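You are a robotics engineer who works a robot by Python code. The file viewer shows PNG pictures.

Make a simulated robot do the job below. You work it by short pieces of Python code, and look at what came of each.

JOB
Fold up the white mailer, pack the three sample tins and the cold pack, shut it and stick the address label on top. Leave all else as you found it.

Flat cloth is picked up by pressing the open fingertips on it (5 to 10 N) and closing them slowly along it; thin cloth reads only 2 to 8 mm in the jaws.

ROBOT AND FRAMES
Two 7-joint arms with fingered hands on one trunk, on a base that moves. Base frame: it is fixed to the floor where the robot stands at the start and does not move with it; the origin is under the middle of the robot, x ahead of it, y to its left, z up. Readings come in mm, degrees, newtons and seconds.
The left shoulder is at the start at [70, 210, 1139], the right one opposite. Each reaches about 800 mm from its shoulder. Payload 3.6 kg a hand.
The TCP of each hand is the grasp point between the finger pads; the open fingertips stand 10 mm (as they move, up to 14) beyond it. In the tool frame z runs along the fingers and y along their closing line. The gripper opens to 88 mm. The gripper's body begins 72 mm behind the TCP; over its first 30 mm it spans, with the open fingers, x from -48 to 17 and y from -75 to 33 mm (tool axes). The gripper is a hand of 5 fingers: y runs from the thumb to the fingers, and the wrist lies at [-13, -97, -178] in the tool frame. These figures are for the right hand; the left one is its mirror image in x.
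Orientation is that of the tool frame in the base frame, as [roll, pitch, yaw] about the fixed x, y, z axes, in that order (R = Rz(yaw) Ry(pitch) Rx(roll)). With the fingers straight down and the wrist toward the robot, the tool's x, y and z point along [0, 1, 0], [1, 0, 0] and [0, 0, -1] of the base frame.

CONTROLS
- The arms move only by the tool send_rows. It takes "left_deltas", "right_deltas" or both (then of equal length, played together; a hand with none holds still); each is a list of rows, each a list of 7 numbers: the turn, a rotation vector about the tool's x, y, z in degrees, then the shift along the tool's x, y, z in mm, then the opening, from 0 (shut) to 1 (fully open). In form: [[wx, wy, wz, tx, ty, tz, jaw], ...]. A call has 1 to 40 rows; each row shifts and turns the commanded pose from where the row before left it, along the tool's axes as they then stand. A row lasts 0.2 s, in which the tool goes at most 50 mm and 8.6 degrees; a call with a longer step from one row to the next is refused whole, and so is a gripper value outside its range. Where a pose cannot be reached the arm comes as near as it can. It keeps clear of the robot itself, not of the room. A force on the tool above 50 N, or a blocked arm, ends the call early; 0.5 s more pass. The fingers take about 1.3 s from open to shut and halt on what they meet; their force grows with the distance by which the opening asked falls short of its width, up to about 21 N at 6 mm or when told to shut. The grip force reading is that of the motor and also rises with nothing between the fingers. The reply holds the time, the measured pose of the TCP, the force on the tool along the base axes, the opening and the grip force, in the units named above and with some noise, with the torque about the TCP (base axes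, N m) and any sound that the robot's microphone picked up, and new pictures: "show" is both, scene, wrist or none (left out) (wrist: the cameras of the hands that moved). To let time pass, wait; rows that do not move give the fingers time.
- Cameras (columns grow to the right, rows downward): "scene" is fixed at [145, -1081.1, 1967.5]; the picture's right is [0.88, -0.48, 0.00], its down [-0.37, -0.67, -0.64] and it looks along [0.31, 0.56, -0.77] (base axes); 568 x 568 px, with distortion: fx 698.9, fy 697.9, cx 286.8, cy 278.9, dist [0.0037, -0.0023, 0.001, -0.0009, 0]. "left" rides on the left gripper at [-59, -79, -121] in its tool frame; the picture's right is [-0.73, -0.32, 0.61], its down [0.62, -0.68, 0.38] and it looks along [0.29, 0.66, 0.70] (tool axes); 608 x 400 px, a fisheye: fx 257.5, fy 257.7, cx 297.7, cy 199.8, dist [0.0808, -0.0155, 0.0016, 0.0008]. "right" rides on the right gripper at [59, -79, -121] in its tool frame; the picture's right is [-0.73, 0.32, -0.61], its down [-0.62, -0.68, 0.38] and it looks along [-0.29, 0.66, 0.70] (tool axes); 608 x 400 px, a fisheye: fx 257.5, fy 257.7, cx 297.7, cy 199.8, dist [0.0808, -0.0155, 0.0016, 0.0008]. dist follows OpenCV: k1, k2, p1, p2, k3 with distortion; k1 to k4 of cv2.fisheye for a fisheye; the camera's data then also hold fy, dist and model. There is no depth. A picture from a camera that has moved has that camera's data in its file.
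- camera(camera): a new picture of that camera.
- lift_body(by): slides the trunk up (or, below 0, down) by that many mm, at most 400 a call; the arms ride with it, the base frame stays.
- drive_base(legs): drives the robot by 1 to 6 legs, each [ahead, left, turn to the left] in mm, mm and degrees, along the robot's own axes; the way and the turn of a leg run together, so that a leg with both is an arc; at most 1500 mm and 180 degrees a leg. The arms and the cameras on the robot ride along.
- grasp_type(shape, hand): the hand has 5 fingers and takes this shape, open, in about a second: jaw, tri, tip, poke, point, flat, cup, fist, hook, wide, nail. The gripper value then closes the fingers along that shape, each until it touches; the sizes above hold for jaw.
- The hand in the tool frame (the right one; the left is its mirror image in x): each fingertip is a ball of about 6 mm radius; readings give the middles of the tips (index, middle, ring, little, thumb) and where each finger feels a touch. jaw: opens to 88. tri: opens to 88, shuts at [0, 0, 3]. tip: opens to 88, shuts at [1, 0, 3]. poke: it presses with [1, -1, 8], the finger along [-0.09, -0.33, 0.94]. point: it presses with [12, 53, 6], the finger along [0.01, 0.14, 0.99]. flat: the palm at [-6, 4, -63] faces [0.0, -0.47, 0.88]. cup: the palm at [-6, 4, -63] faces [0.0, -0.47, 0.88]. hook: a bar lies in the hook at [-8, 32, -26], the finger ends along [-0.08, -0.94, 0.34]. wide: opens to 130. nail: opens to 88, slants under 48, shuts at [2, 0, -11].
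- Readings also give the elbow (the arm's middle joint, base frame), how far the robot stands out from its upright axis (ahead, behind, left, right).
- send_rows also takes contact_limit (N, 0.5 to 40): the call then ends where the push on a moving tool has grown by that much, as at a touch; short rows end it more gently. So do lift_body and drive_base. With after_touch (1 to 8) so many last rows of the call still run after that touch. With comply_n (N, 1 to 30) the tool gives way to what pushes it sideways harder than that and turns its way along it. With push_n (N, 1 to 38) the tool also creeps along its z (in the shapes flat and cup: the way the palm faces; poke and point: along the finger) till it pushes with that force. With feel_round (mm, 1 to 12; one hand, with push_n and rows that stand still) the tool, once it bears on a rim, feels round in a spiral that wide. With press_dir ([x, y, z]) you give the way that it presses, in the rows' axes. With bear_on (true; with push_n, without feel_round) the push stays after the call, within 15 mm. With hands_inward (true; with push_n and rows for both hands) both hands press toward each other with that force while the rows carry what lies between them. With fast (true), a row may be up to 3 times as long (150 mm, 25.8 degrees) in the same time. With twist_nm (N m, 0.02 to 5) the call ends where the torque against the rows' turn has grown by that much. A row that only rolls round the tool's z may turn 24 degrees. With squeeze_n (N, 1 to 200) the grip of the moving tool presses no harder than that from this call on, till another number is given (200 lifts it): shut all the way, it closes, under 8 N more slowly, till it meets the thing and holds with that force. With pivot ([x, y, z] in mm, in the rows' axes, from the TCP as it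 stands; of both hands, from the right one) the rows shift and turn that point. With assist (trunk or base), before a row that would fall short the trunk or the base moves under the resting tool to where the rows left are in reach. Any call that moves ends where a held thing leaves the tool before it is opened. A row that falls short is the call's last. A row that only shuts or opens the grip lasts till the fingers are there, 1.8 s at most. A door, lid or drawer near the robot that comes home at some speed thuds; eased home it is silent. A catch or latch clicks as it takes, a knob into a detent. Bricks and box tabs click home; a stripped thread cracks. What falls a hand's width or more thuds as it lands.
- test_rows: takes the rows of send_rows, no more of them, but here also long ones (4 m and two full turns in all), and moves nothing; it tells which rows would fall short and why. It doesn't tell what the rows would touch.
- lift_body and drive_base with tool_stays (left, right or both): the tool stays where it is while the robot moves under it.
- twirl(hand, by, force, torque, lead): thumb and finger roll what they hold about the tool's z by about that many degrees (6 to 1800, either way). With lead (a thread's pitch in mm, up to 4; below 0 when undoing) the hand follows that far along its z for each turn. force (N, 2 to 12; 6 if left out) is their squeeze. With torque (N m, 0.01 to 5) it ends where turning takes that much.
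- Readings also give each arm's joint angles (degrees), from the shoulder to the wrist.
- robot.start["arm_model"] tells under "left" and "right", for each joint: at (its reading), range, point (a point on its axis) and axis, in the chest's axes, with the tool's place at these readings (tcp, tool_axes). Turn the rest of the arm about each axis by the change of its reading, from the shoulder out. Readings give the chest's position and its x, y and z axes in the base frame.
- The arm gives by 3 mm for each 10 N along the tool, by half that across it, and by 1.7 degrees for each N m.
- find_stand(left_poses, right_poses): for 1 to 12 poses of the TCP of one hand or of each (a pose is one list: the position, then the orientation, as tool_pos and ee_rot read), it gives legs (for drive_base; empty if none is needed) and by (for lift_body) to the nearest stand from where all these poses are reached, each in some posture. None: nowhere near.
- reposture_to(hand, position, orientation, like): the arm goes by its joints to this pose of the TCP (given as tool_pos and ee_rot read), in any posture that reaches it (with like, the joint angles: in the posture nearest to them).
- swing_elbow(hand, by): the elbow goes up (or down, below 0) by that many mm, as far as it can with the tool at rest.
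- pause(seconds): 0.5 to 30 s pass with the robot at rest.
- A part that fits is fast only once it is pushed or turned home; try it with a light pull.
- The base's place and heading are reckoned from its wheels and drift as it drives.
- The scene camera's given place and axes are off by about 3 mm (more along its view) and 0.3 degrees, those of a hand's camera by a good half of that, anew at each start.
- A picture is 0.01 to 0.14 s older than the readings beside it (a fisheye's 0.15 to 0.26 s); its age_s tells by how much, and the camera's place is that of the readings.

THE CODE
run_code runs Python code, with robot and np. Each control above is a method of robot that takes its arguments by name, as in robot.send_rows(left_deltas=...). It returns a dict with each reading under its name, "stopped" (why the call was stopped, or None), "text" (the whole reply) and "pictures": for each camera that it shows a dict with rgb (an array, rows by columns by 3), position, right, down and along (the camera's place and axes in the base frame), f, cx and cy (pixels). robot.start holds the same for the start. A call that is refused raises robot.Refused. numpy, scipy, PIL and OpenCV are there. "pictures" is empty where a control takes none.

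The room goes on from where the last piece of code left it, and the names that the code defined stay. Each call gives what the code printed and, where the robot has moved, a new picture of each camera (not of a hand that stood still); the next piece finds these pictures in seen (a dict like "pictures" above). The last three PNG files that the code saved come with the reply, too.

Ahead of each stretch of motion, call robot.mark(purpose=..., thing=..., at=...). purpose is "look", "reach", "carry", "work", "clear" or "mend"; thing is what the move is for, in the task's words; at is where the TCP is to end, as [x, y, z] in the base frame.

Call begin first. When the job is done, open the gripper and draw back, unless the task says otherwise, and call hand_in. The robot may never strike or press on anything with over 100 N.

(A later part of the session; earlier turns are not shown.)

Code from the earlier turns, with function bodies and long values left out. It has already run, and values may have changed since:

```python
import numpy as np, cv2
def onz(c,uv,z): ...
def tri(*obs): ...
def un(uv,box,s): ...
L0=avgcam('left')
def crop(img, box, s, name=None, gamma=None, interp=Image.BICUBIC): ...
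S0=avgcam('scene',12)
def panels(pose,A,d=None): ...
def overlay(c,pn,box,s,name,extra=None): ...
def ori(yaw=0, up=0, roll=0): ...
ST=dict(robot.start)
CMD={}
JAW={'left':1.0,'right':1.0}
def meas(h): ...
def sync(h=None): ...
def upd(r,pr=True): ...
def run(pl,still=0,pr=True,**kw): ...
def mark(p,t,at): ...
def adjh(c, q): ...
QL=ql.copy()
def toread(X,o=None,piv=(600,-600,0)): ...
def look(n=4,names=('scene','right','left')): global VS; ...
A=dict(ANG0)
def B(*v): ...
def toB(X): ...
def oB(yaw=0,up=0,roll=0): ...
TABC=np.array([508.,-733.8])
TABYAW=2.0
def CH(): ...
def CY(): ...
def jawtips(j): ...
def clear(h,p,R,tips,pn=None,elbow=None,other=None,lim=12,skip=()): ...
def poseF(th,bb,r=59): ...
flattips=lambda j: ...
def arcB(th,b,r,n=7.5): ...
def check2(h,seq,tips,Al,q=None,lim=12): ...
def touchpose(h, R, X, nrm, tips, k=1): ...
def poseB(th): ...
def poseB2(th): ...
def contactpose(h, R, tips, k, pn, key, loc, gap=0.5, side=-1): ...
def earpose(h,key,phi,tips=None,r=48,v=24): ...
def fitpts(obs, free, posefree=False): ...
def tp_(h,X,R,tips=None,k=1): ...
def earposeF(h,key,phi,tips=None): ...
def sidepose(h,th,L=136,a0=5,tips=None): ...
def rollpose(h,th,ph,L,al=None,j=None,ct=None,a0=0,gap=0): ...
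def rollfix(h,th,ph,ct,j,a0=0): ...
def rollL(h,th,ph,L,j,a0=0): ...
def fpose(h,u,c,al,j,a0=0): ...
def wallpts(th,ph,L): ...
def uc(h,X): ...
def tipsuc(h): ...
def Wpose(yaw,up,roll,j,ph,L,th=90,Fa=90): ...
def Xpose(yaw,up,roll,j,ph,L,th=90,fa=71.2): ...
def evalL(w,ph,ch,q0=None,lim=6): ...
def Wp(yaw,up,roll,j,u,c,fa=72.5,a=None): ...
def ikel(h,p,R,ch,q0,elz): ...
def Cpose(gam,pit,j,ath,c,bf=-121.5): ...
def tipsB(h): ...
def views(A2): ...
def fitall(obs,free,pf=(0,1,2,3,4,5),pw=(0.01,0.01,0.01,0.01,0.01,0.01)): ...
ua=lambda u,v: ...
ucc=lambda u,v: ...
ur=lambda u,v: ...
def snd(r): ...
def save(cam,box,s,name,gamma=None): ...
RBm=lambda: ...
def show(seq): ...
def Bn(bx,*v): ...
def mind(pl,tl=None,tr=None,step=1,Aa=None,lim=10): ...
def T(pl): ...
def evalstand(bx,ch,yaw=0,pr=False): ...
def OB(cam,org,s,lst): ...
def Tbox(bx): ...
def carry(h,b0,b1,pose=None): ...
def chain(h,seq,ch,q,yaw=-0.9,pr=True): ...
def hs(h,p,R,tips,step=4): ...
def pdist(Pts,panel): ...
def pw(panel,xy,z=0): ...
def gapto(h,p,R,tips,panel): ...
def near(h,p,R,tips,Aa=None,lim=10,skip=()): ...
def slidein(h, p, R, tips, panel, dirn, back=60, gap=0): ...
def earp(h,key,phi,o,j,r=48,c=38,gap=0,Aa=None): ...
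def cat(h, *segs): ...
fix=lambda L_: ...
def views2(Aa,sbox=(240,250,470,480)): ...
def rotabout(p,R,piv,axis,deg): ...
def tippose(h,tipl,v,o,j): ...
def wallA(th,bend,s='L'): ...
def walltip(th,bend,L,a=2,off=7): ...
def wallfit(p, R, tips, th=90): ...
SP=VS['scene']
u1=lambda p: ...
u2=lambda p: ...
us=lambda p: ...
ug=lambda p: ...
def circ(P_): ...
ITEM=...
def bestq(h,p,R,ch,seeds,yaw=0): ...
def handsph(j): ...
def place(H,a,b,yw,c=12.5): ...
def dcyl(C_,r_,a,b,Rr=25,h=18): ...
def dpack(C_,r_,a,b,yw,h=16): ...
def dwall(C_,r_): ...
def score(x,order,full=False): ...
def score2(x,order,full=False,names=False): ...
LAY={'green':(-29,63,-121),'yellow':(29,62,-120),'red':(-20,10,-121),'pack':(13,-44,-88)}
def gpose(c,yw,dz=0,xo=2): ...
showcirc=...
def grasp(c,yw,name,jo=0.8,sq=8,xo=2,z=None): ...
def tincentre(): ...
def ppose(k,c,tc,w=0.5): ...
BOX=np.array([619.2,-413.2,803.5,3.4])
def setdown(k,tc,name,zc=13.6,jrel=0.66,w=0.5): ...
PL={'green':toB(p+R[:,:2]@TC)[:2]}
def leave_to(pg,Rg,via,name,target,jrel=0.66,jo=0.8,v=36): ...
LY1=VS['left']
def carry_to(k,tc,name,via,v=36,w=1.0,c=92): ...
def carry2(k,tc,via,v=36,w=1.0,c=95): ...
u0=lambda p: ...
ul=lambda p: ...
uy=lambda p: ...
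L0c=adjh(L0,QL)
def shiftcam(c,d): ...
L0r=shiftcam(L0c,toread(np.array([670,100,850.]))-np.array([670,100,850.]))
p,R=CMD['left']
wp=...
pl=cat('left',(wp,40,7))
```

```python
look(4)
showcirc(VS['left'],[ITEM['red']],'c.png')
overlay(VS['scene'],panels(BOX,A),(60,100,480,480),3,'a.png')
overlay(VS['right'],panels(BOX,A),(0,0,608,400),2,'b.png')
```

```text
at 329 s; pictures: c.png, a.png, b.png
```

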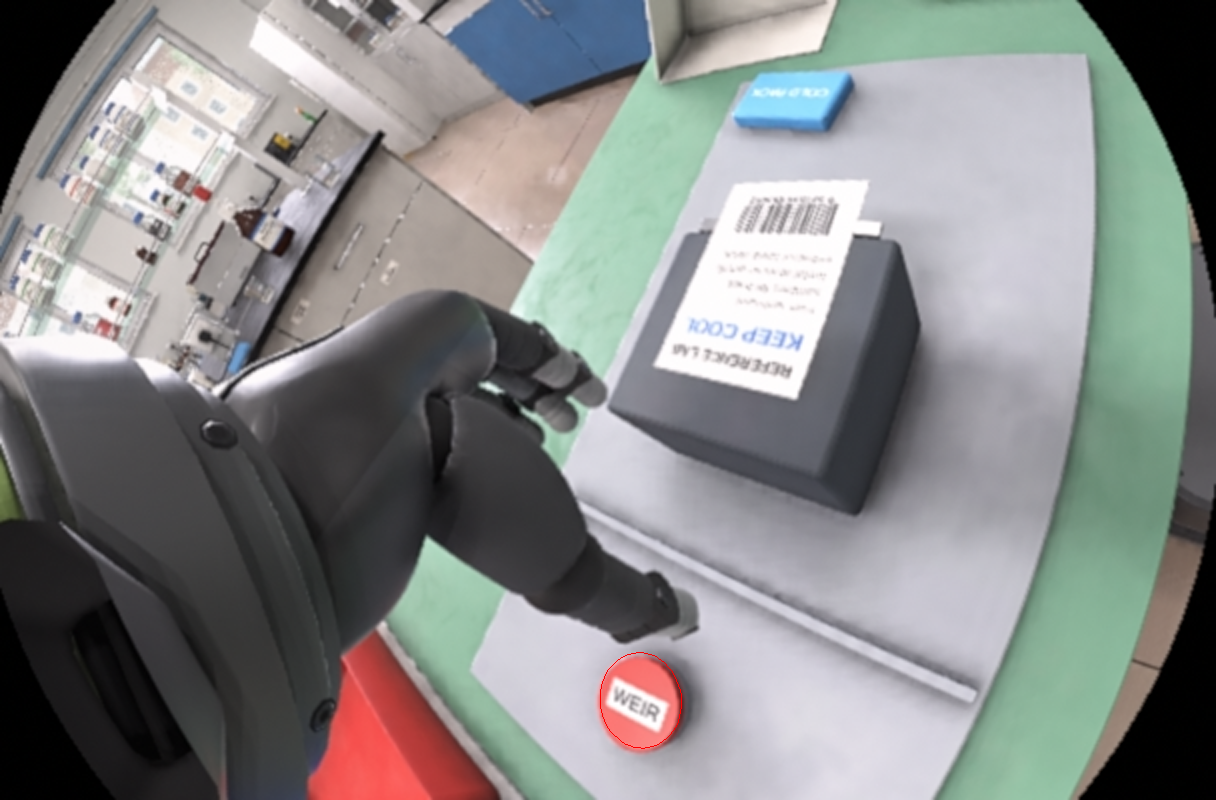

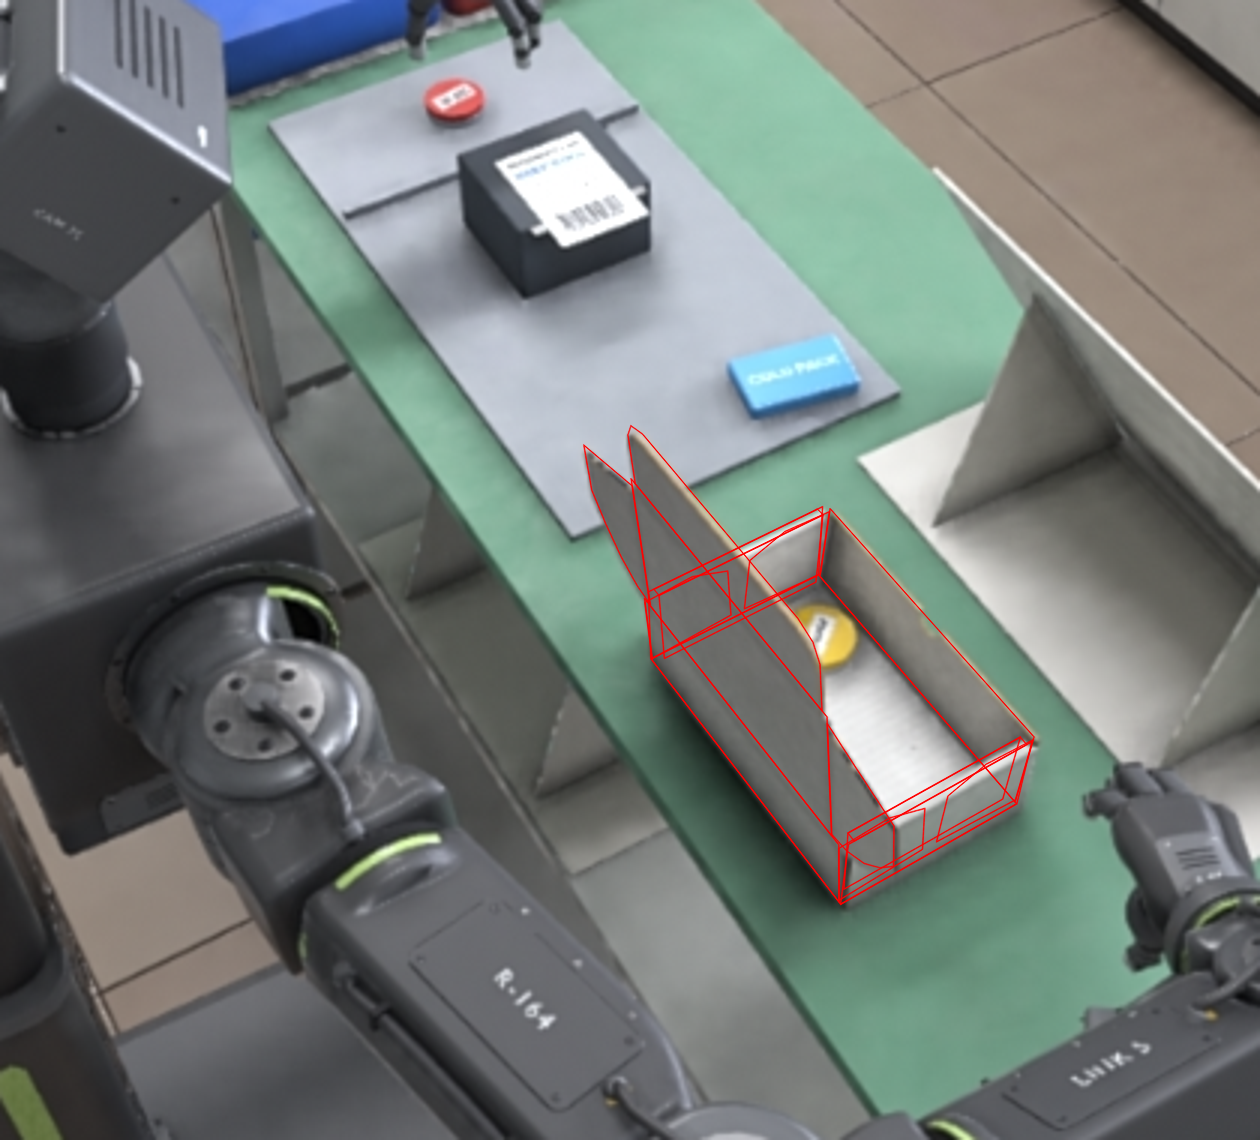

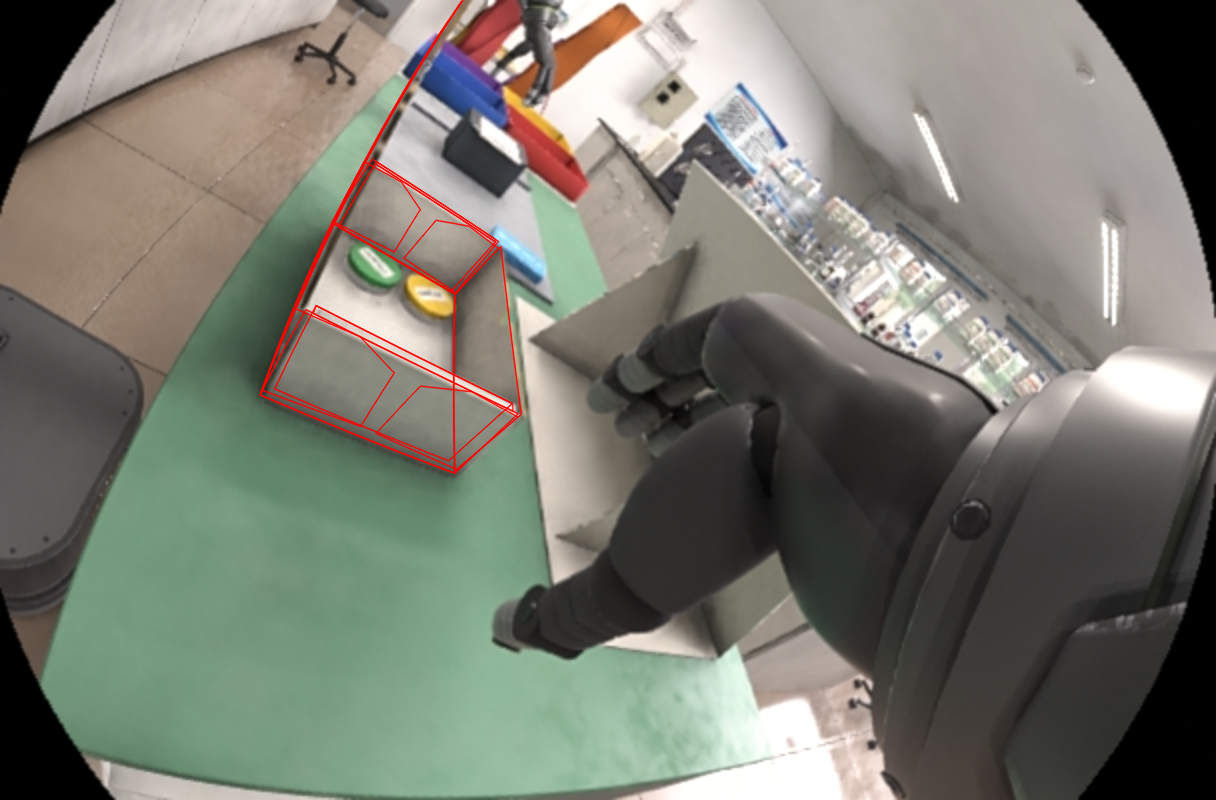

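```python
sync(); JAW['left']=0.8
yw=-32
pg,Rg=gpose(ITEM['red'],yw,28,xo=3)
pl=cat('left',([(np.array([666,270,905.]),ori(yw,0,0),0.8),(pg,Rg,0.8)],32,6.5))
print(len(pl['left']),T(pl))
q=chain('left',pl['left'],CH(),ST['left_joints'] if 'left_joints' in ST else [94,88,-97,86,114,-57,-42],yaw=CY())
print([k for k in ST.keys()])
```

```text
test 6 rows: every row is in reach
left fingertips at the last pose, as now bent (base frame): [[702.0, 267.0, 847.0], [709.0, 279.0, 848.0], [717.0, 291.0, 851.0], [723.0, 302.0, 863.0], [635.0, 315.0, 849.0]]
6 True
[656. 216. 941.] [ 80.  87. -83.  82. 115. -58. -45.] e0 m23 [ 293.  225. 1135.]
[660. 241. 929.] [ 73.  85. -77.  74. 118. -60. -51.] e0 m21 [ 304.  223. 1129.]
[665. 263. 912.] [ 68.  82. -74.  66. 120. -61. -57.] e0 m20 [ 318.  219. 1121.]
[668. 280. 890.] [ 63.  78. -70.  58. 121. -62. -63.] e0 m19 [ 332.  214. 1109.]
[670. 291. 864.] [ 58.  74. -65.  51. 122. -62. -68.] e0 m19 [ 346.  208. 1093.]
[671. 295. 850.] [ 55.  72. -61.  48. 121. -63. -70.] e0 m18 [ 352.  204. 1084.]
['stopped', 'text', 'time_s', 'left_tool_pos', 'left_ee_rot', 'left_force', 'left_torque', 'left_opening', 'left_finger_force', 'left_shape', 'left_fingertips', 'left_joint angles', 'left_elbow', 'right_tool_pos', 'right_ee_rot', 'right_force', 'right_torque', 'right_opening', 'right_finger_force', 'right_shape', 'right_fingertips', 'right_joint angles', 'right_elbow', 'trunk travel left (down, up)', 'robot x, y, heading', 'stands out', 'chest position', 'chest axes', 'pictures', 'arm_model', "left joints allow a turn about the tool's z of", "right joints allow a turn about the tool's z of", 'left_mean force', 'left_touch', 'right_mean force', 'right_touch', 'left_still pressing with', 'heard', 'right_still pressing with']
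at 329 s; pictures: scene
```

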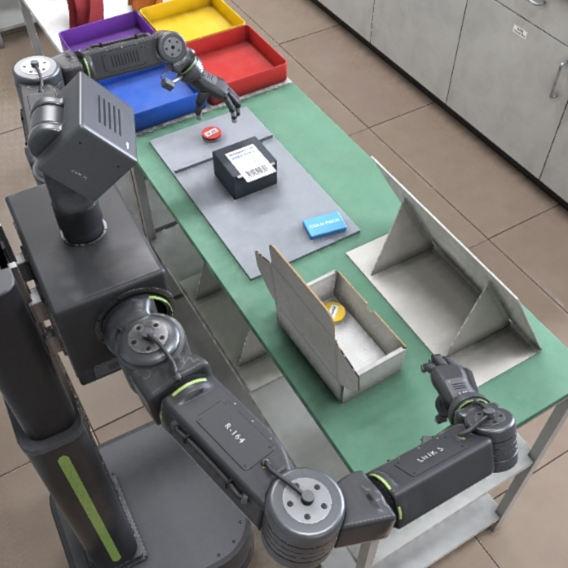

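```python
mark('reach','red sample tin',pg)
r=run(pl,still=1)
look(3,('left',))
showcirc(VS['left'],[ITEM['red']],'c.png',box=(200,120,480,360),s=4)
```

```text
t 330.8 stopped: None ["left joints allow a turn about the tool's z of: [10.0, -30.0]"]
  l [670.4, 294.8, 848.2] [179.7, -0.2, 57.8] F [-0.5, -0.1, 0.5] T [-0.02, -0.02, 0.0] op 70.6 0.1 q [ 76.  74. -97.  48. 139. -57. -76.]
  r [639.2, -667.9, 964.7] [159.0, 0.1, 161.0] F [-0.3, 0.1, 0.1] T [0.0, 0.01, -0.01] op 69.1 0.0 q [  94.   82. -102.   86.  -30.   67.   94.]
   err left [-0.7 -0.2 -2.3] 0.4 deg
at 331 s; pictures: scene, left, c.png
```

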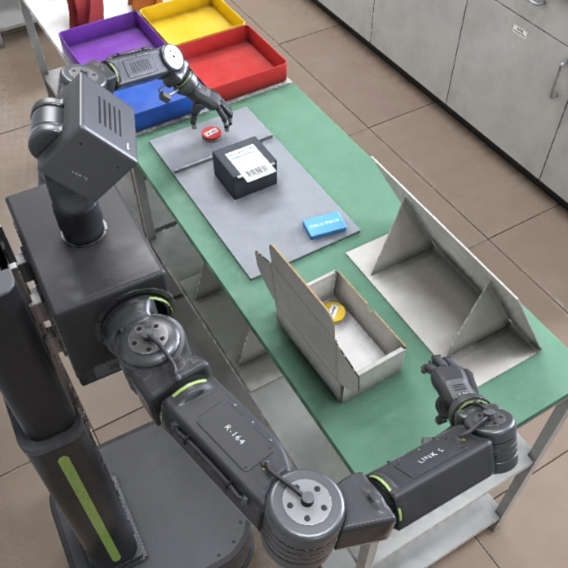

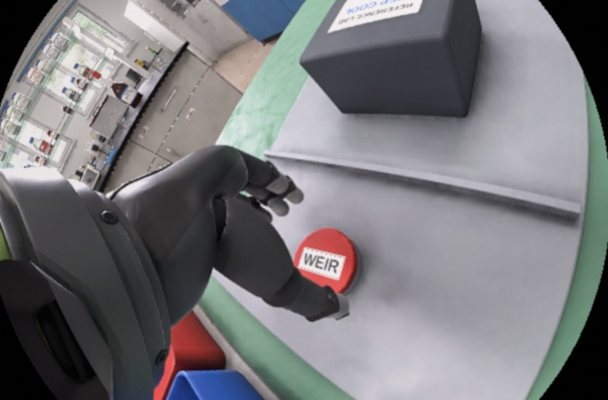

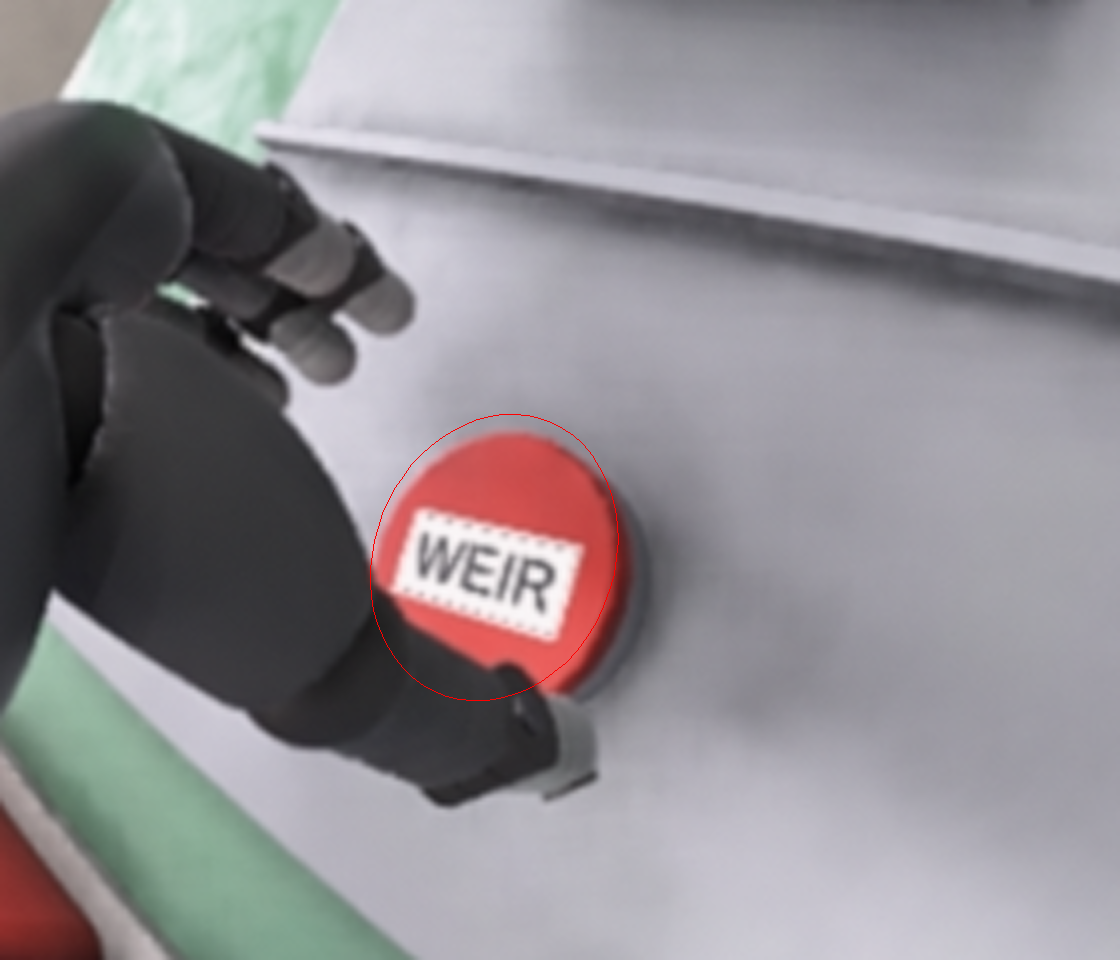

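```python
pts=[(378,552),(400,500),(440,458),(480,438),(520,432),(560,448),(592,485),(612,540),(612,590),(592,645),(555,688)]
for z in (824,826,828):
    P_=[onz(VS['left'],un(u,(200,120),4),z) for u in pts]; print(z,circ(P_))
```

```text
824 (array([672.4, 300.4]), np.float64(49.4))
826 (array([671. , 300.3]), np.float64(48.7))
828 (array([669.6, 300.1]), np.float64(48.1))
at 331 s; pictures: none, as the robot has not moved
```

```python
ITEM['red']=np.array([671.8,300.3,826.])
r=grasp(ITEM['red'],-32,'red sample tin',xo=3,z=822.3,sq=10)
print(ST['left_touch']); TC=tincentre(); print(TC)
```

```text
t 333.8 stopped: None ['left_mean force: [0.32, -0.15, -0.17]', 'left_touch: [[-3.9, 22.2, 2.9], [8.2, 24.0, 2.3], [21.1, 18.7, -0.1], -, [0.0, -25.9, 2.0]]', 'right_mean force: [-0.15, 0.16, -0.23]', "left joints allow a turn about the tool's z of: [10.0, -30.0]"]
  l [670.2, 295.2, 822.9] [-179.7, -0.1, 58.2] F [0.1, 0.4, -0.3] T [0.01, 0.01, -0.01] op 42.6 10.8 q [ 71.  71. -96.  44. 142. -56. -79.]
  r [639.2, -668.0, 964.6] [159.0, 0.1, 161.0] F [0.1, -0.3, -0.6] T [0.01, 0.04, 0.03] op 69.1 0.0 q [  93.   82. -102.   86.  -30.   67.   94.]
   err left [-0.  -2.6  0.6] 0.4 deg
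[[-6.5, 24.8, 2.9], [9.4, 27.2, 3.3], [24.3, 23.5, 0.8], [35.9, 23.4, -9.5], [-0.4, -30.9, 2.5]]
[[-3.9, 22.2, 2.9], [8.2, 24.0, 2.3], [21.1, 18.7, -0.1], None, [0.0, -25.9, 2.0]]
[ 5.4 -0.9]
at 334 s; pictures: scene, left
```

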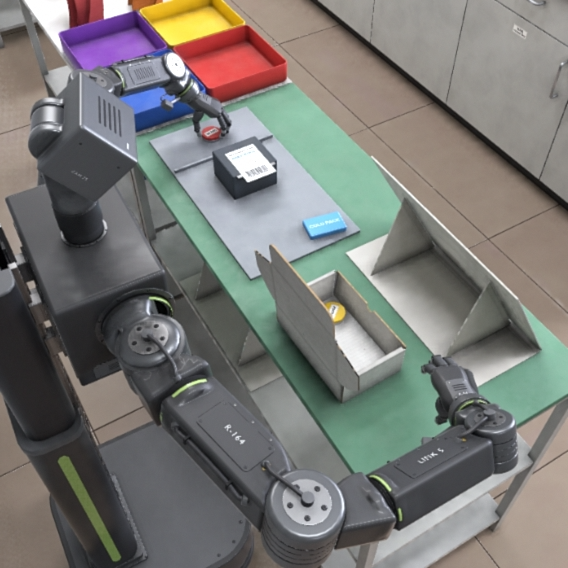

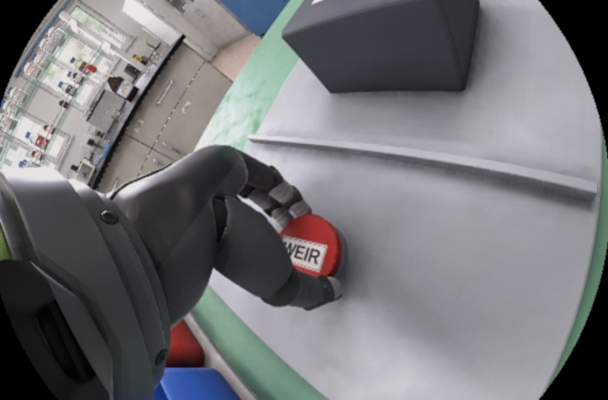

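```python
LAY['red']=(-17,9.5,-121)
via=[(np.array([670,293,865.]),ori(-33,0,0),0.0),(np.array([672,235,925.]),ori(-42,0,0),0.0),(np.array([675,60,945.]),ori(-72,0,0),0.0),(np.array([660,-170,945.]),ori(-106,0,0),0.0),(B(0,90,122),oB(-120,0,0),0.0)]
pl=carry2('red',TC,via,v=42)
print(len(pl['left']),T(pl))
for e in pl['left']: print(np.round(e[0]))
q=chain('left',pl['left'][::3]+pl['left'][-1:],CH(),ST['left_joint angles'],yaw=CY())
```

```text
test 21 rows: every row is in reach
left fingertips at the last pose, as now bent (base frame): [[580.0, -422.0, 900.0], [592.0, -431.0, 900.0], [607.0, -434.0, 903.0], [618.0, -439.0, 913.0], [610.0, -376.0, 901.0]]
21 True
[670. 295. 838.]
[670. 292. 869.]
[671. 270. 903.]
[672. 235. 925.]
[673. 202. 932.]
[674. 164. 938.]
[674. 124. 942.]
[675.  85. 945.]
[675.  45. 945.]
[674.   3. 945.]
[672. -39. 945.]
[669. -80. 945.]
[ 665. -122.  945.]
[ 661. -163.  945.]
[ 653. -204.  944.]
[ 641. -244.  939.]
[ 627. -283.  933.]
[ 614. -322.  926.]
[ 605. -361.  915.]
[ 599. -390.  904.]
[ 596. -403.  898.]
[670. 295. 838.] [ 56.  72. -66.  46. 124. -61. -73.] e0 m20 [ 356.  202. 1082.]
[672. 235. 925.] [ 76.  79. -80.  66. 122. -66. -63.] e0 m15 [ 332.  215. 1125.]
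[674. 124. 942.] [ 89.  77. -92.  81. 123. -68. -64.] e0 m13 [ 347.  211. 1137.]
[674.   3. 945.] [ 94.  67. -99.  91. 125. -67. -65.] e0 m14 [ 393.  191. 1146.]
[ 665. -122.  945.] [  95.   52. -100.   94.  126.  -65.  -66.] e0 m16 [ 457.  144. 1154.]
[ 641. -244.  939.] [ 93.  36. -98.  95. 124. -63. -62.] e0 m18 [ 512.   74. 1151.]
[ 605. -361.  915.] [ 88.  18. -96.  91. 118. -59. -54.] e0 m22 [ 546.  -13. 1128.]
[ 596. -403.  898.] [ 85.  11. -95.  86. 114. -58. -52.] e0 m23 [ 551.  -51. 1112.]
at 334 s; pictures: scene
```

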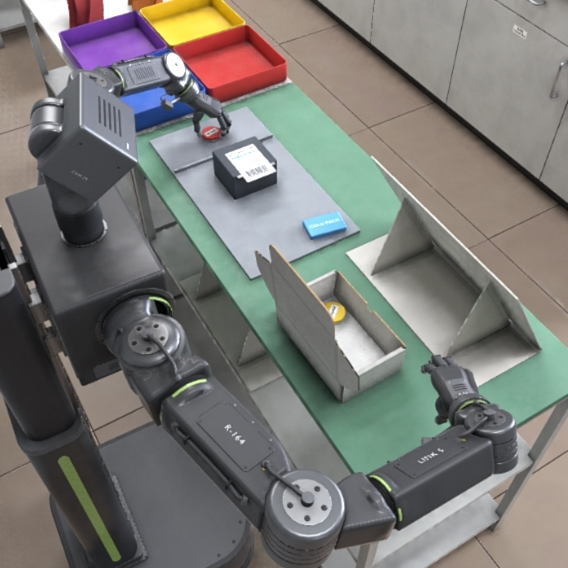

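```python
mark('carry','red sample tin',pl['left'][-1][0])
r=run(pl,still=1)
look(3,('left','right'))
pn=panels(BOX,A)
overlay(VS['left'],pn,(0,0,608,400),2,'c.png')
showcirc(VS['left'],[B(*PL['green'],17),B(*PL['yellow'],17)],'a.png',box=(200,100,560,400),s=3)
```

```text
t 339.4 stopped: None ['left_touch: [[-2.4, 20.7, 3.8], [8.9, 22.7, 2.4], [21.8, 19.8, 0.0], -, [0.6, -26.8, 3.5]]', "left joints allow a turn about the tool's z of: [50.0, -30.0]"]
  l [594.8, -403.4, 902.6] [179.8, -0.2, -27.6] F [-0.5, -0.2, -1.1] T [-0.03, -0.01, -0.01] op 40.7 9.6 q [  90.   12. -100.   87.  120.  -54.  -54.]
  r [638.4, -669.6, 964.0] [158.9, 0.0, 161.2] F [-0.3, 0.7, -0.2] T [0.0, 0.0, -0.01] op 69.1 0.2 q [ 90.  83. -98.  86. -31.  67.  94.]
   err left [-1.6 -0.4  4.1] 0.3 deg
at 339 s; pictures: scene, left, c.png, a.png
```

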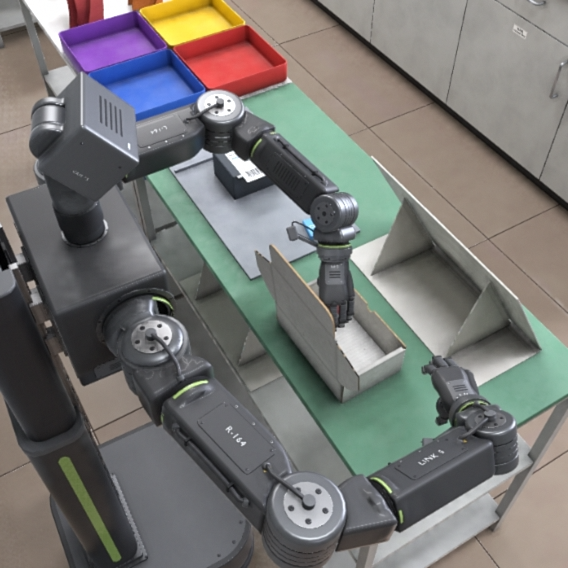

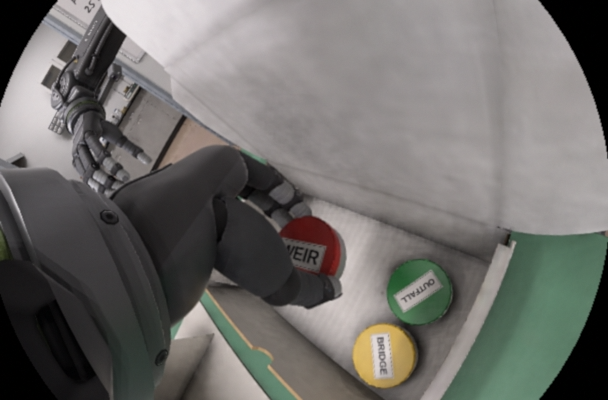

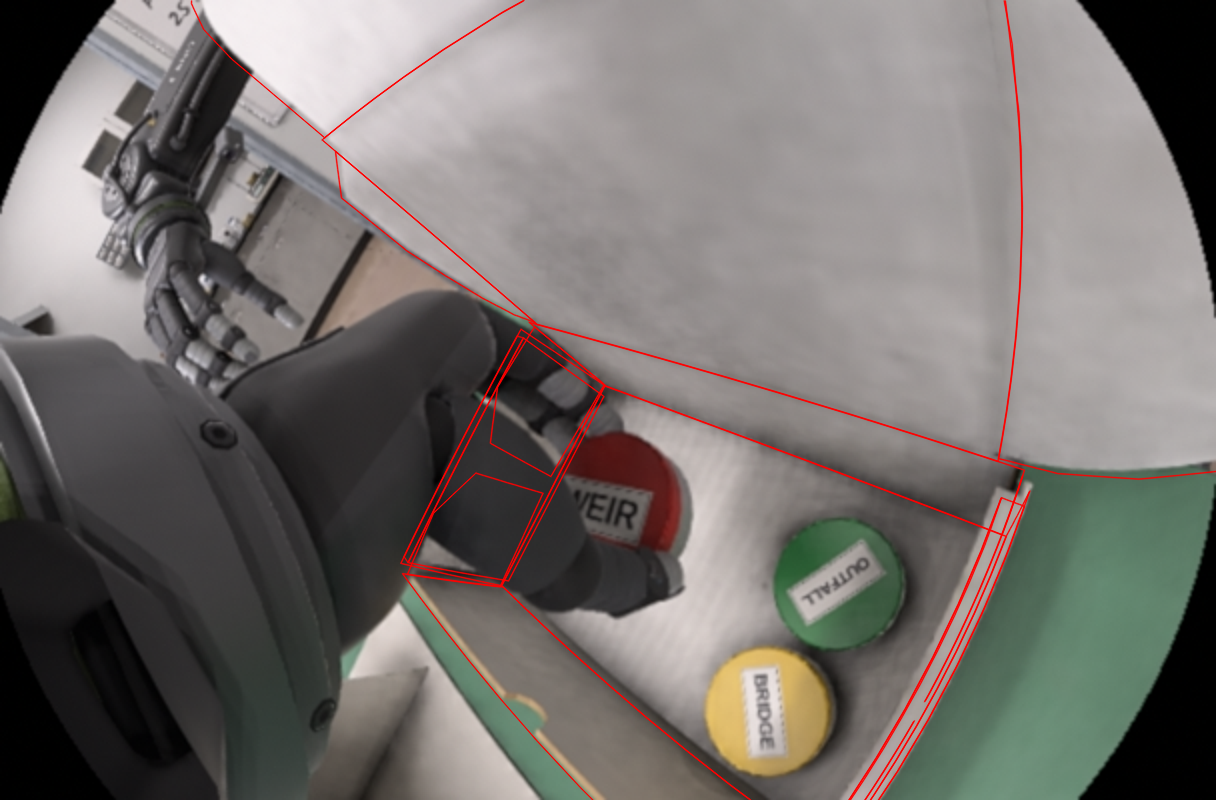

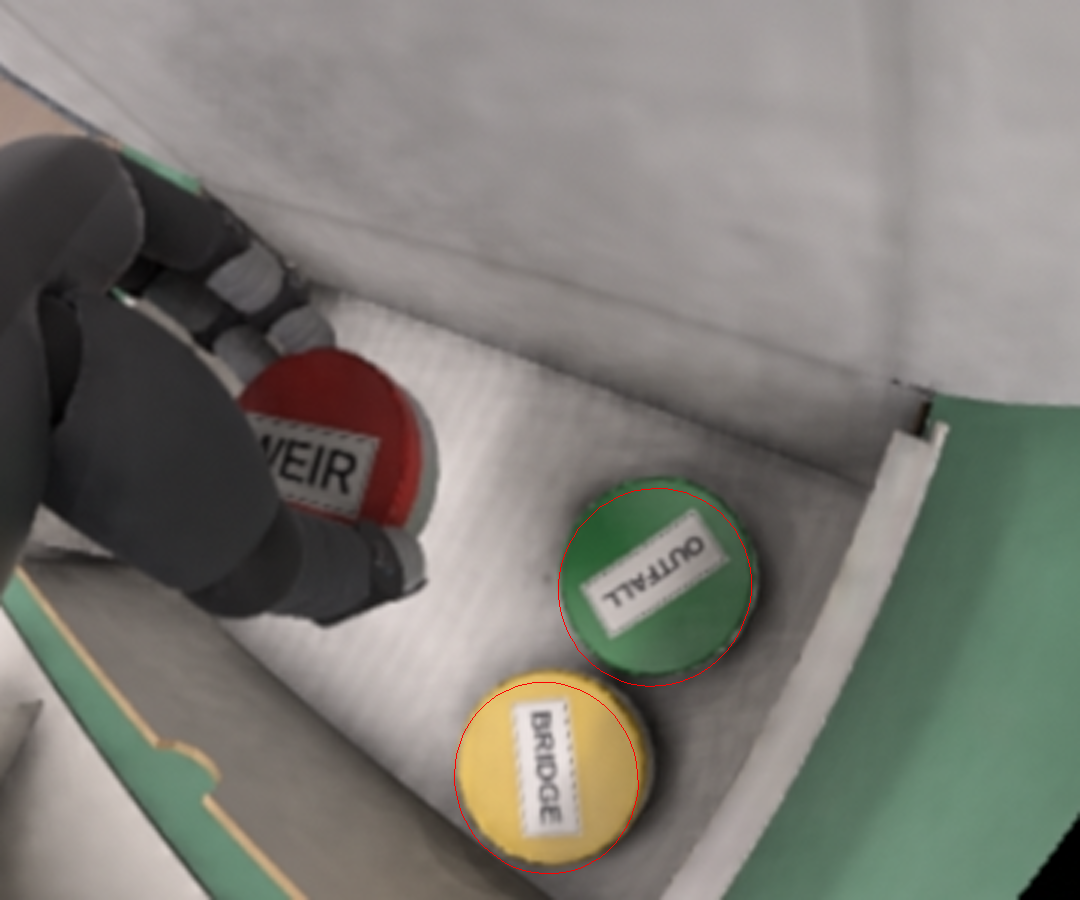

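```python
c=VS['left']; zt=B(0,0,18.9)[2]
g=[(563,580),(585,515),(640,480),(700,487),(745,535),(750,600),(715,655),(655,677),(595,650)]
y=[(461,765),(480,705),(540,671),(600,686),(642,745),(640,805),(600,852),(545,864),(488,830)]
for z in (zt-2,zt,zt+2):
  for nm,pp in (('green',g),('yellow',y)):
    cc,dd=circ([onz(c,un(u,(200,100),3),z) for u in pp]); print(z,nm,np.round(toB([*cc,z]),1),dd,PL[nm])
p,R=meas('left')
rr=[(240,400),(270,368),(320,349),(365,364),(398,400),(412,450),(408,490),(395,520)]
for z in (p[2]+2,p[2]+3.5):
    cc,dd=circ([onz(c,un(u,(200,100),3),z) for u in rr]); print(R.T@(np.r_[cc,z]-p),dd)
print(tincentre())
```

```text
820.4 green [-27.   63.4  16.9] 49.8 [-24.3  63.7]
820.4 yellow [29.  63.1 16.9] 50.1 [32.5 62.9]
822.4 green [-27.1  63.9  18.9] 49.3 [-24.3  63.7]
822.4 yellow [28.4 63.6 18.9] 49.6 [32.5 62.9]
824.4 green [-27.1  64.3  20.9] 48.8 [-24.3  63.7]
824.4 yellow [27.8 64.1 20.9] 49.1 [32.5 62.9]
[ 6.8 -5.9 -2. ] 50.9
[ 6.  -6.9 -3.5] 50.3
[ 8.1 -2. ]
at 339 s; pictures: none, as the robot has not moved
```

```python
BOX[:3]=B(-3,0,0)
TC=np.array([7.5,-3.0]); LAY['red']=(-15,9,-131)
pe,Re=ppose('red',13.6,TC,1.0)
print(toB(pe),near('left',pe,Re,jawtips(0.66),lim=14))
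def tinsgap(h,p,R,tips,names):
    C_,r_,n_=hs(h,p,R,tips); Cb=np.array([toB(x) for x in C_])
    for k in names:
        dr=np.linalg.norm(Cb[:,:2]-PL[k],axis=1)-25; dz=Cb[:,2]-19
        d=np.where(dz<0,dr,np.where(dr<0,dz,np.hypot(dr,dz)))-r_; i=d.argmin(); print(k,n_[i],round(d[i],1))
tinsgap('left',pe,Re,jawtips(0.66),['green','yellow'])
sync('left'); JAW['left']=0.0
pl=cat('left',([(pe+np.array([0,0,45]),Re,0.0),(pe+np.array([0,0,8]),Re,0.0)],20,5),([(pe,Re,0.0)],4,5)); print(T(pl))
```

```text
[-22.6  11.7  13.6] ['base-t4 3', 'B-f0 9', 'table-t4 6']
green t4 3.5
yellow t4 7.7
test 7 rows: every row is in reach
left fingertips at the last pose, as now bent (base frame): [[576.0, -418.0, 813.0], [586.0, -429.0, 814.0], [600.0, -434.0, 817.0], [610.0, -441.0, 827.0], [613.0, -377.0, 814.0]]
True
at 339 s; pictures: scene
```

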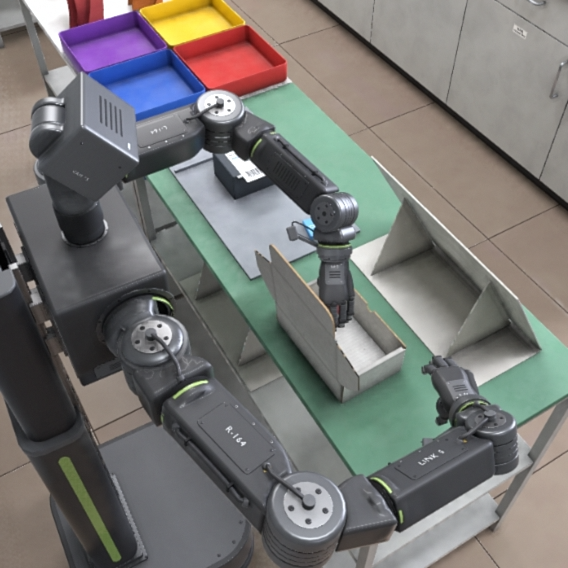

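```python
r=setdown('red',TC,'red sample tin',zc=14.2,w=1.0)
look(3,('left',))
showcirc(VS['left'],[B(*PL['green'],18.9),B(*PL['yellow'],18.9),B(-15,9,18.9)],'a.png',box=(200,100,560,400),s=3)
```

```text
['base-t4 4', 'B-f0 9', 'table-t4 7']
t 341.1 stopped: None ['left_touch: [[-2.7, 20.7, 4.5], [8.3, 24.2, 3.2], [22.4, 18.8, 0.3], -, [1.1, -25.4, 2.1]]', "left joints allow a turn about the tool's z of: [40.0, -30.0]"]
  l [595.6, -401.5, 817.0] [-180.0, 0.4, -37.5] F [-0.1, 0.2, 0.9] T [0.0, 0.0, 0.03] op 41.0 9.8 q [  78.    7. -101.   76.  117.  -58.  -71.]
  r [638.3, -669.6, 964.1] [158.9, 0.0, 161.2] F [0.7, 0.0, 0.6] T [0.03, 0.01, 0.02] op 69.1 0.1 q [ 90.  83. -98.  86. -31.  67.  94.]
   err left [ 2.7  1.6 -0.7] 0.4 deg
t 342.6 stopped: None ['left_mean force: [-0.08, -0.03, 0.84]', 'right_mean force: [-0.14, 0.04, -0.06]', "left joints allow a turn about the tool's z of: [40.0, -30.0]"]
  l [593.8, -401.5, 816.3] [-180.0, 0.4, -37.5] F [-1.2, -0.2, 0.8] T [0.01, -0.02, 0.01] op 58.3 0.0 q [  78.    7. -101.   76.  117.  -58.  -71.]
  r [638.4, -669.7, 964.0] [158.9, 0.0, 161.2] F [-0.6, 0.2, -0.4] T [0.05, -0.01, -0.03] op 69.1 0.0 q [ 90.  83. -98.  86. -31.  67.  94.]
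   err left [ 0.9  1.6 -1.4] 0.4 deg
[]
None
at 343 s; pictures: scene, left, a.png
```

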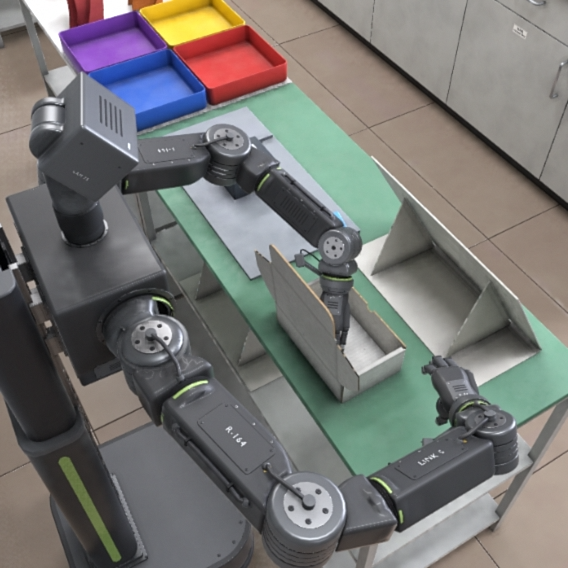

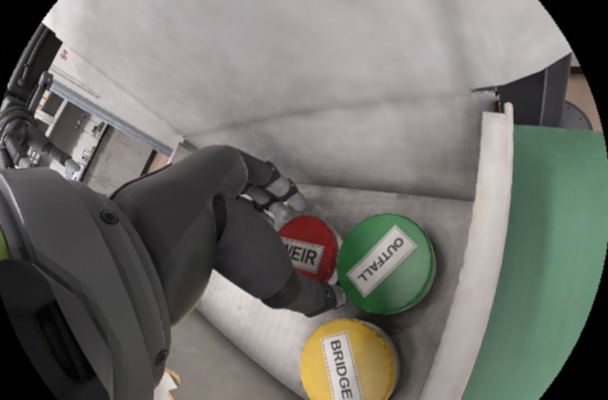

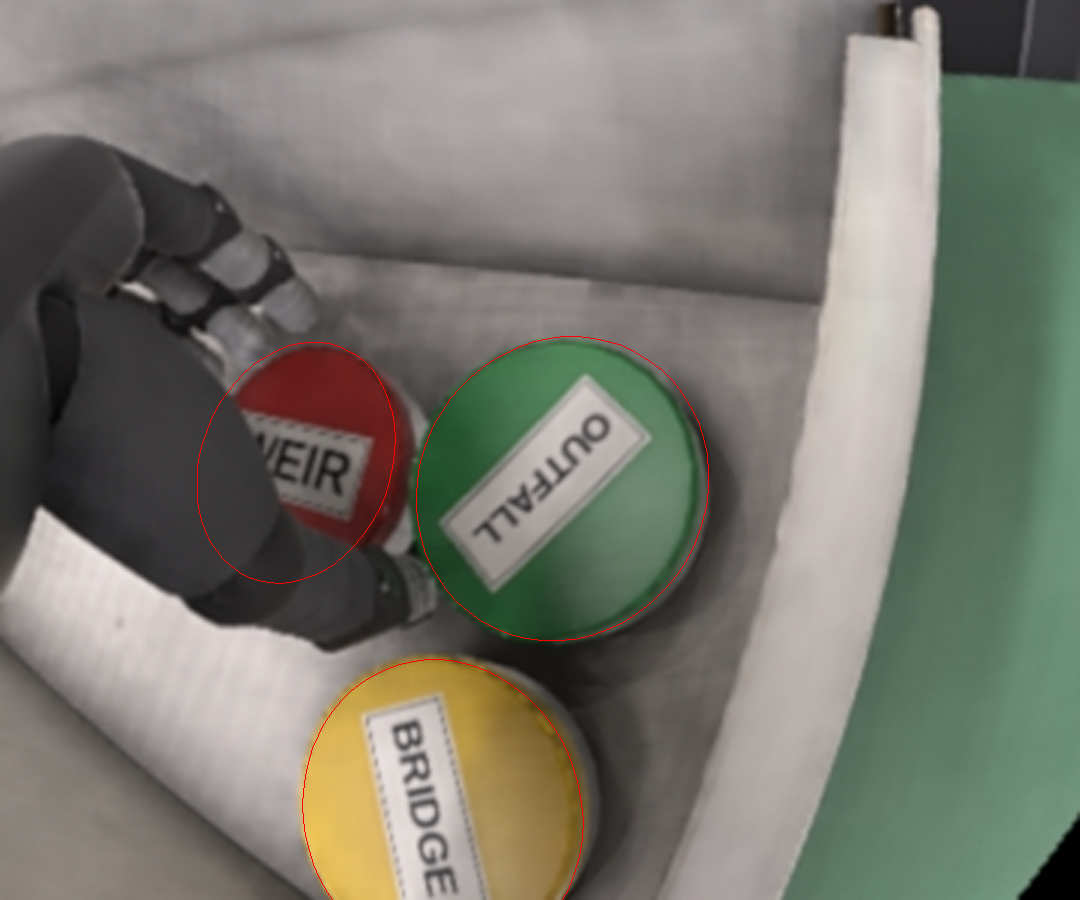

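```python
PL['red']=np.array([-15,10.])
Rg=ori(-97.8,0,0); pg=np.array([761,-124,850.])-6*Rg[:,0]
via=[(np.array([640,-320,915.]),ori(-115,0,0),0.78),(np.array([715,-200,900.]),ori(-102,0,0),0.88)]
pl=leave_to(pg,Rg,via,'cold pack',None,jo=0.88)
print(T(pl))
q=chain('left',pl['left'][::3]+pl['left'][-1:],CH(),ST['left_joint angles'],yaw=CY())
for e in pl['left']: print(clear('left',e[0],e[1],jawtips(e[2]),lim=40))
```

```text
[-22.  13.  25.] []
[-22.  13.  52.] []
[-22.  13.  86.] []
[ -6.  37. 102.] []
[ 12.  66. 109.] []
[ 32.  95. 111.] []
[ 52. 124. 110.] []
[ 72. 152. 107.] []
[ 93. 181. 102.] []
[113. 209.  96.] []
[132. 237.  89.] []
[151. 265.  79.] []
[156. 280.  59.] []
[156. 281.  46.] []
test 14 rows: every row is in reach
left fingertips at the last pose, as now bent (base frame): [[746.0, -158.0, 848.0], [760.0, -159.0, 849.0], [774.0, -161.0, 852.0], [786.0, -164.0, 862.0], [761.0, -88.0, 850.0]]
True
[ 594. -402.  829.] [ 78.   8. -99.  77. 116. -60. -69.] e0 m21 [ 547.  -73. 1074.]
[ 608. -377.  906.] [ 87.  14. -97.  85. 120. -61. -61.] e0 m20 [ 551.  -37. 1124.]
[ 661. -287.  913.] [ 88.  28. -97.  86. 122. -62. -63.] e0 m19 [ 533.   30. 1131.]
[ 716. -198.  900.] [ 87.  35. -97.  76. 125. -65. -71.] e0 m16 [ 516.   66. 1125.]
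[ 755. -125.  862.] [ 83.  35. -97.  60. 128. -69. -83.] e0 m12 [ 513.   67. 1106.]
[ 755. -123.  850.] [ 81.  35. -97.  59. 128. -68. -85.] e0 m13 [ 513.   66. 1098.]
['table-t4 17', 'frame-t4 39']
[]
[]
[]
[]
[]
[]
['rack-wrist 33']
['rack-wrist 35']
['rack-palm 23']
['rack-palm 7']
['rack-f3 -3']
['rack-f2 9']
['table-t1 39', 'rack-f2 10']
at 343 s; pictures: scene
```

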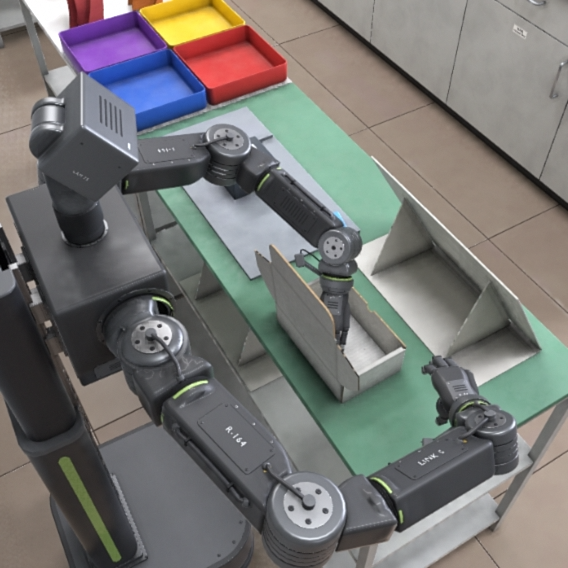

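```python
look(4,('scene','right'))
s=VS['scene']; rc=VS['right']
print(TABC,TABYAW)
print('base corner',onz(s,un((859,460),(60,100),3),803))
print('gusset foot',onz(s,un((936,522),(60,100),3),803))
print('top corner',tri((s,un((936,170),(60,100),3)),(rc,un((695,162),(0,0),2))))
print('gusset top',tri((s,un((1032,295),(60,100),3)),(rc,un((695,243),(0,0),2))))
print('gusset back foot',onz(s,un((1120,438),(60,100),3),803))
crop(rc['rgb'],(220,50,420,250),5,'b.png')
```

```text
[ 508.  -733.8] 2.0
base corner [ 766.2 -215.9  803. ]
gusset foot [ 783.  -294.6  803. ]
top corner (array([ 810.5, -211.4, 1060.2]), [0.7, 0.7])
gusset top (array([ 838.9, -293. , 1001.8]), [0.4, 0.4])
gusset back foot [ 949.8 -291.6  803. ]
at 343 s; pictures: b.png
```

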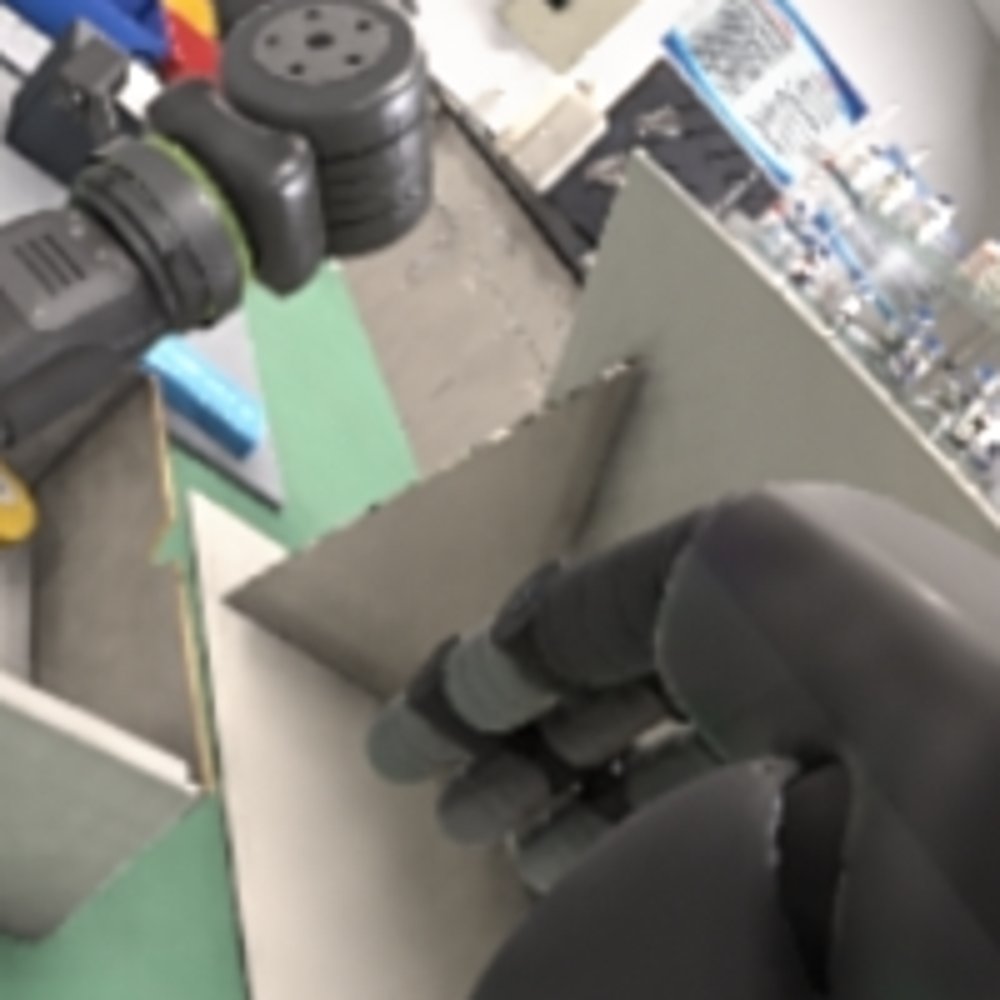

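```python
via=[(np.array([632,-320,915.]),ori(-115,0,0),0.78),(np.array([705,-190,900.]),ori(-102,0,0),0.88)]
import io,contextlib
with contextlib.redirect_stdout(io.StringIO()): pl=leave_to(pg,Rg,via,'cold pack',None,jo=0.88)
def rackgap(h,p,R,tips):
    C_,r_,n_=hs(h,p,R,tips)
    S=np.array([np.array([810,-211,1060.])*(1-t)+np.array([950,-208,803.])*t for t in np.linspace(0,1,30)]+[np.array([810,-211,1060.])*(1-t)+np.array([825,-630,1060.])*t for t in np.linspace(0,1,45)]+[np.array([783,-295,803.])*(1-t)+np.array([839,-293,1002.])*t for t in np.linspace(0,1,25)]+[np.array([792,-546,803.])*(1-t)+np.array([848,-544,1002.])*t for t in np.linspace(0,1,25)])
    d=(np.linalg.norm(C_[:,None]-S[None],axis=2)).min(1)-r_; i=d.argmin(); return '%s %.0f'%(n_[i],d[i])
print([rackgap('left',e[0],e[1],jawtips(e[2])) for e in pl['left']],[near('left',e[0],e[1],jawtips(e[2]),lim=7) for e in pl['left']])
assert T(pl)
mark('clear','red sample tin',pl['left'][2][0])
mark('reach','cold pack',pg)
r=run(pl,still=1)
look(3,('left',))
crop(VS['left']['rgb'],(200,120,480,360),4,'c.png')
```

```text
['wrist 105', 'wrist 98', 'wrist 97', 'wrist 93', 'wrist 84', 'wrist 74', 'wrist 62', 'wrist 60', 'wrist 67', 'wrist 81', 'palm 80', 'palm 80', 'f3 92', 'f3 98'] [[], [], [], [], [], [], [], [], [], [], [], [], [], []]
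test 14 rows: every row is in reach
left fingertips at the last pose, as now bent (base frame): [[746.0, -158.0, 848.0], [760.0, -159.0, 849.0], [774.0, -161.0, 852.0], [786.0, -164.0, 862.0], [761.0, -88.0, 849.0]]
t 345.9 stopped: None ["left joints allow a turn about the tool's z of: [20.0, -50.0]"]
  l [757.4, -119.8, 853.3] [180.0, 0.0, -8.0] F [-0.2, -0.6, 0.4] T [0.02, -0.01, -0.02] op 75.7 0.1 q [ 82.  35. -96.  60. 128. -70. -84.]
  r [638.4, -669.6, 964.2] [158.9, 0.1, 161.1] F [0.5, 0.1, -0.2] T [-0.02, 0.0, 0.01] op 69.1 0.1 q [ 91.  83. -98.  86. -31.  67.  95.]
   err left [2.3 3.4 3.3] 0.2 deg
at 346 s; pictures: scene, left, c.png
```

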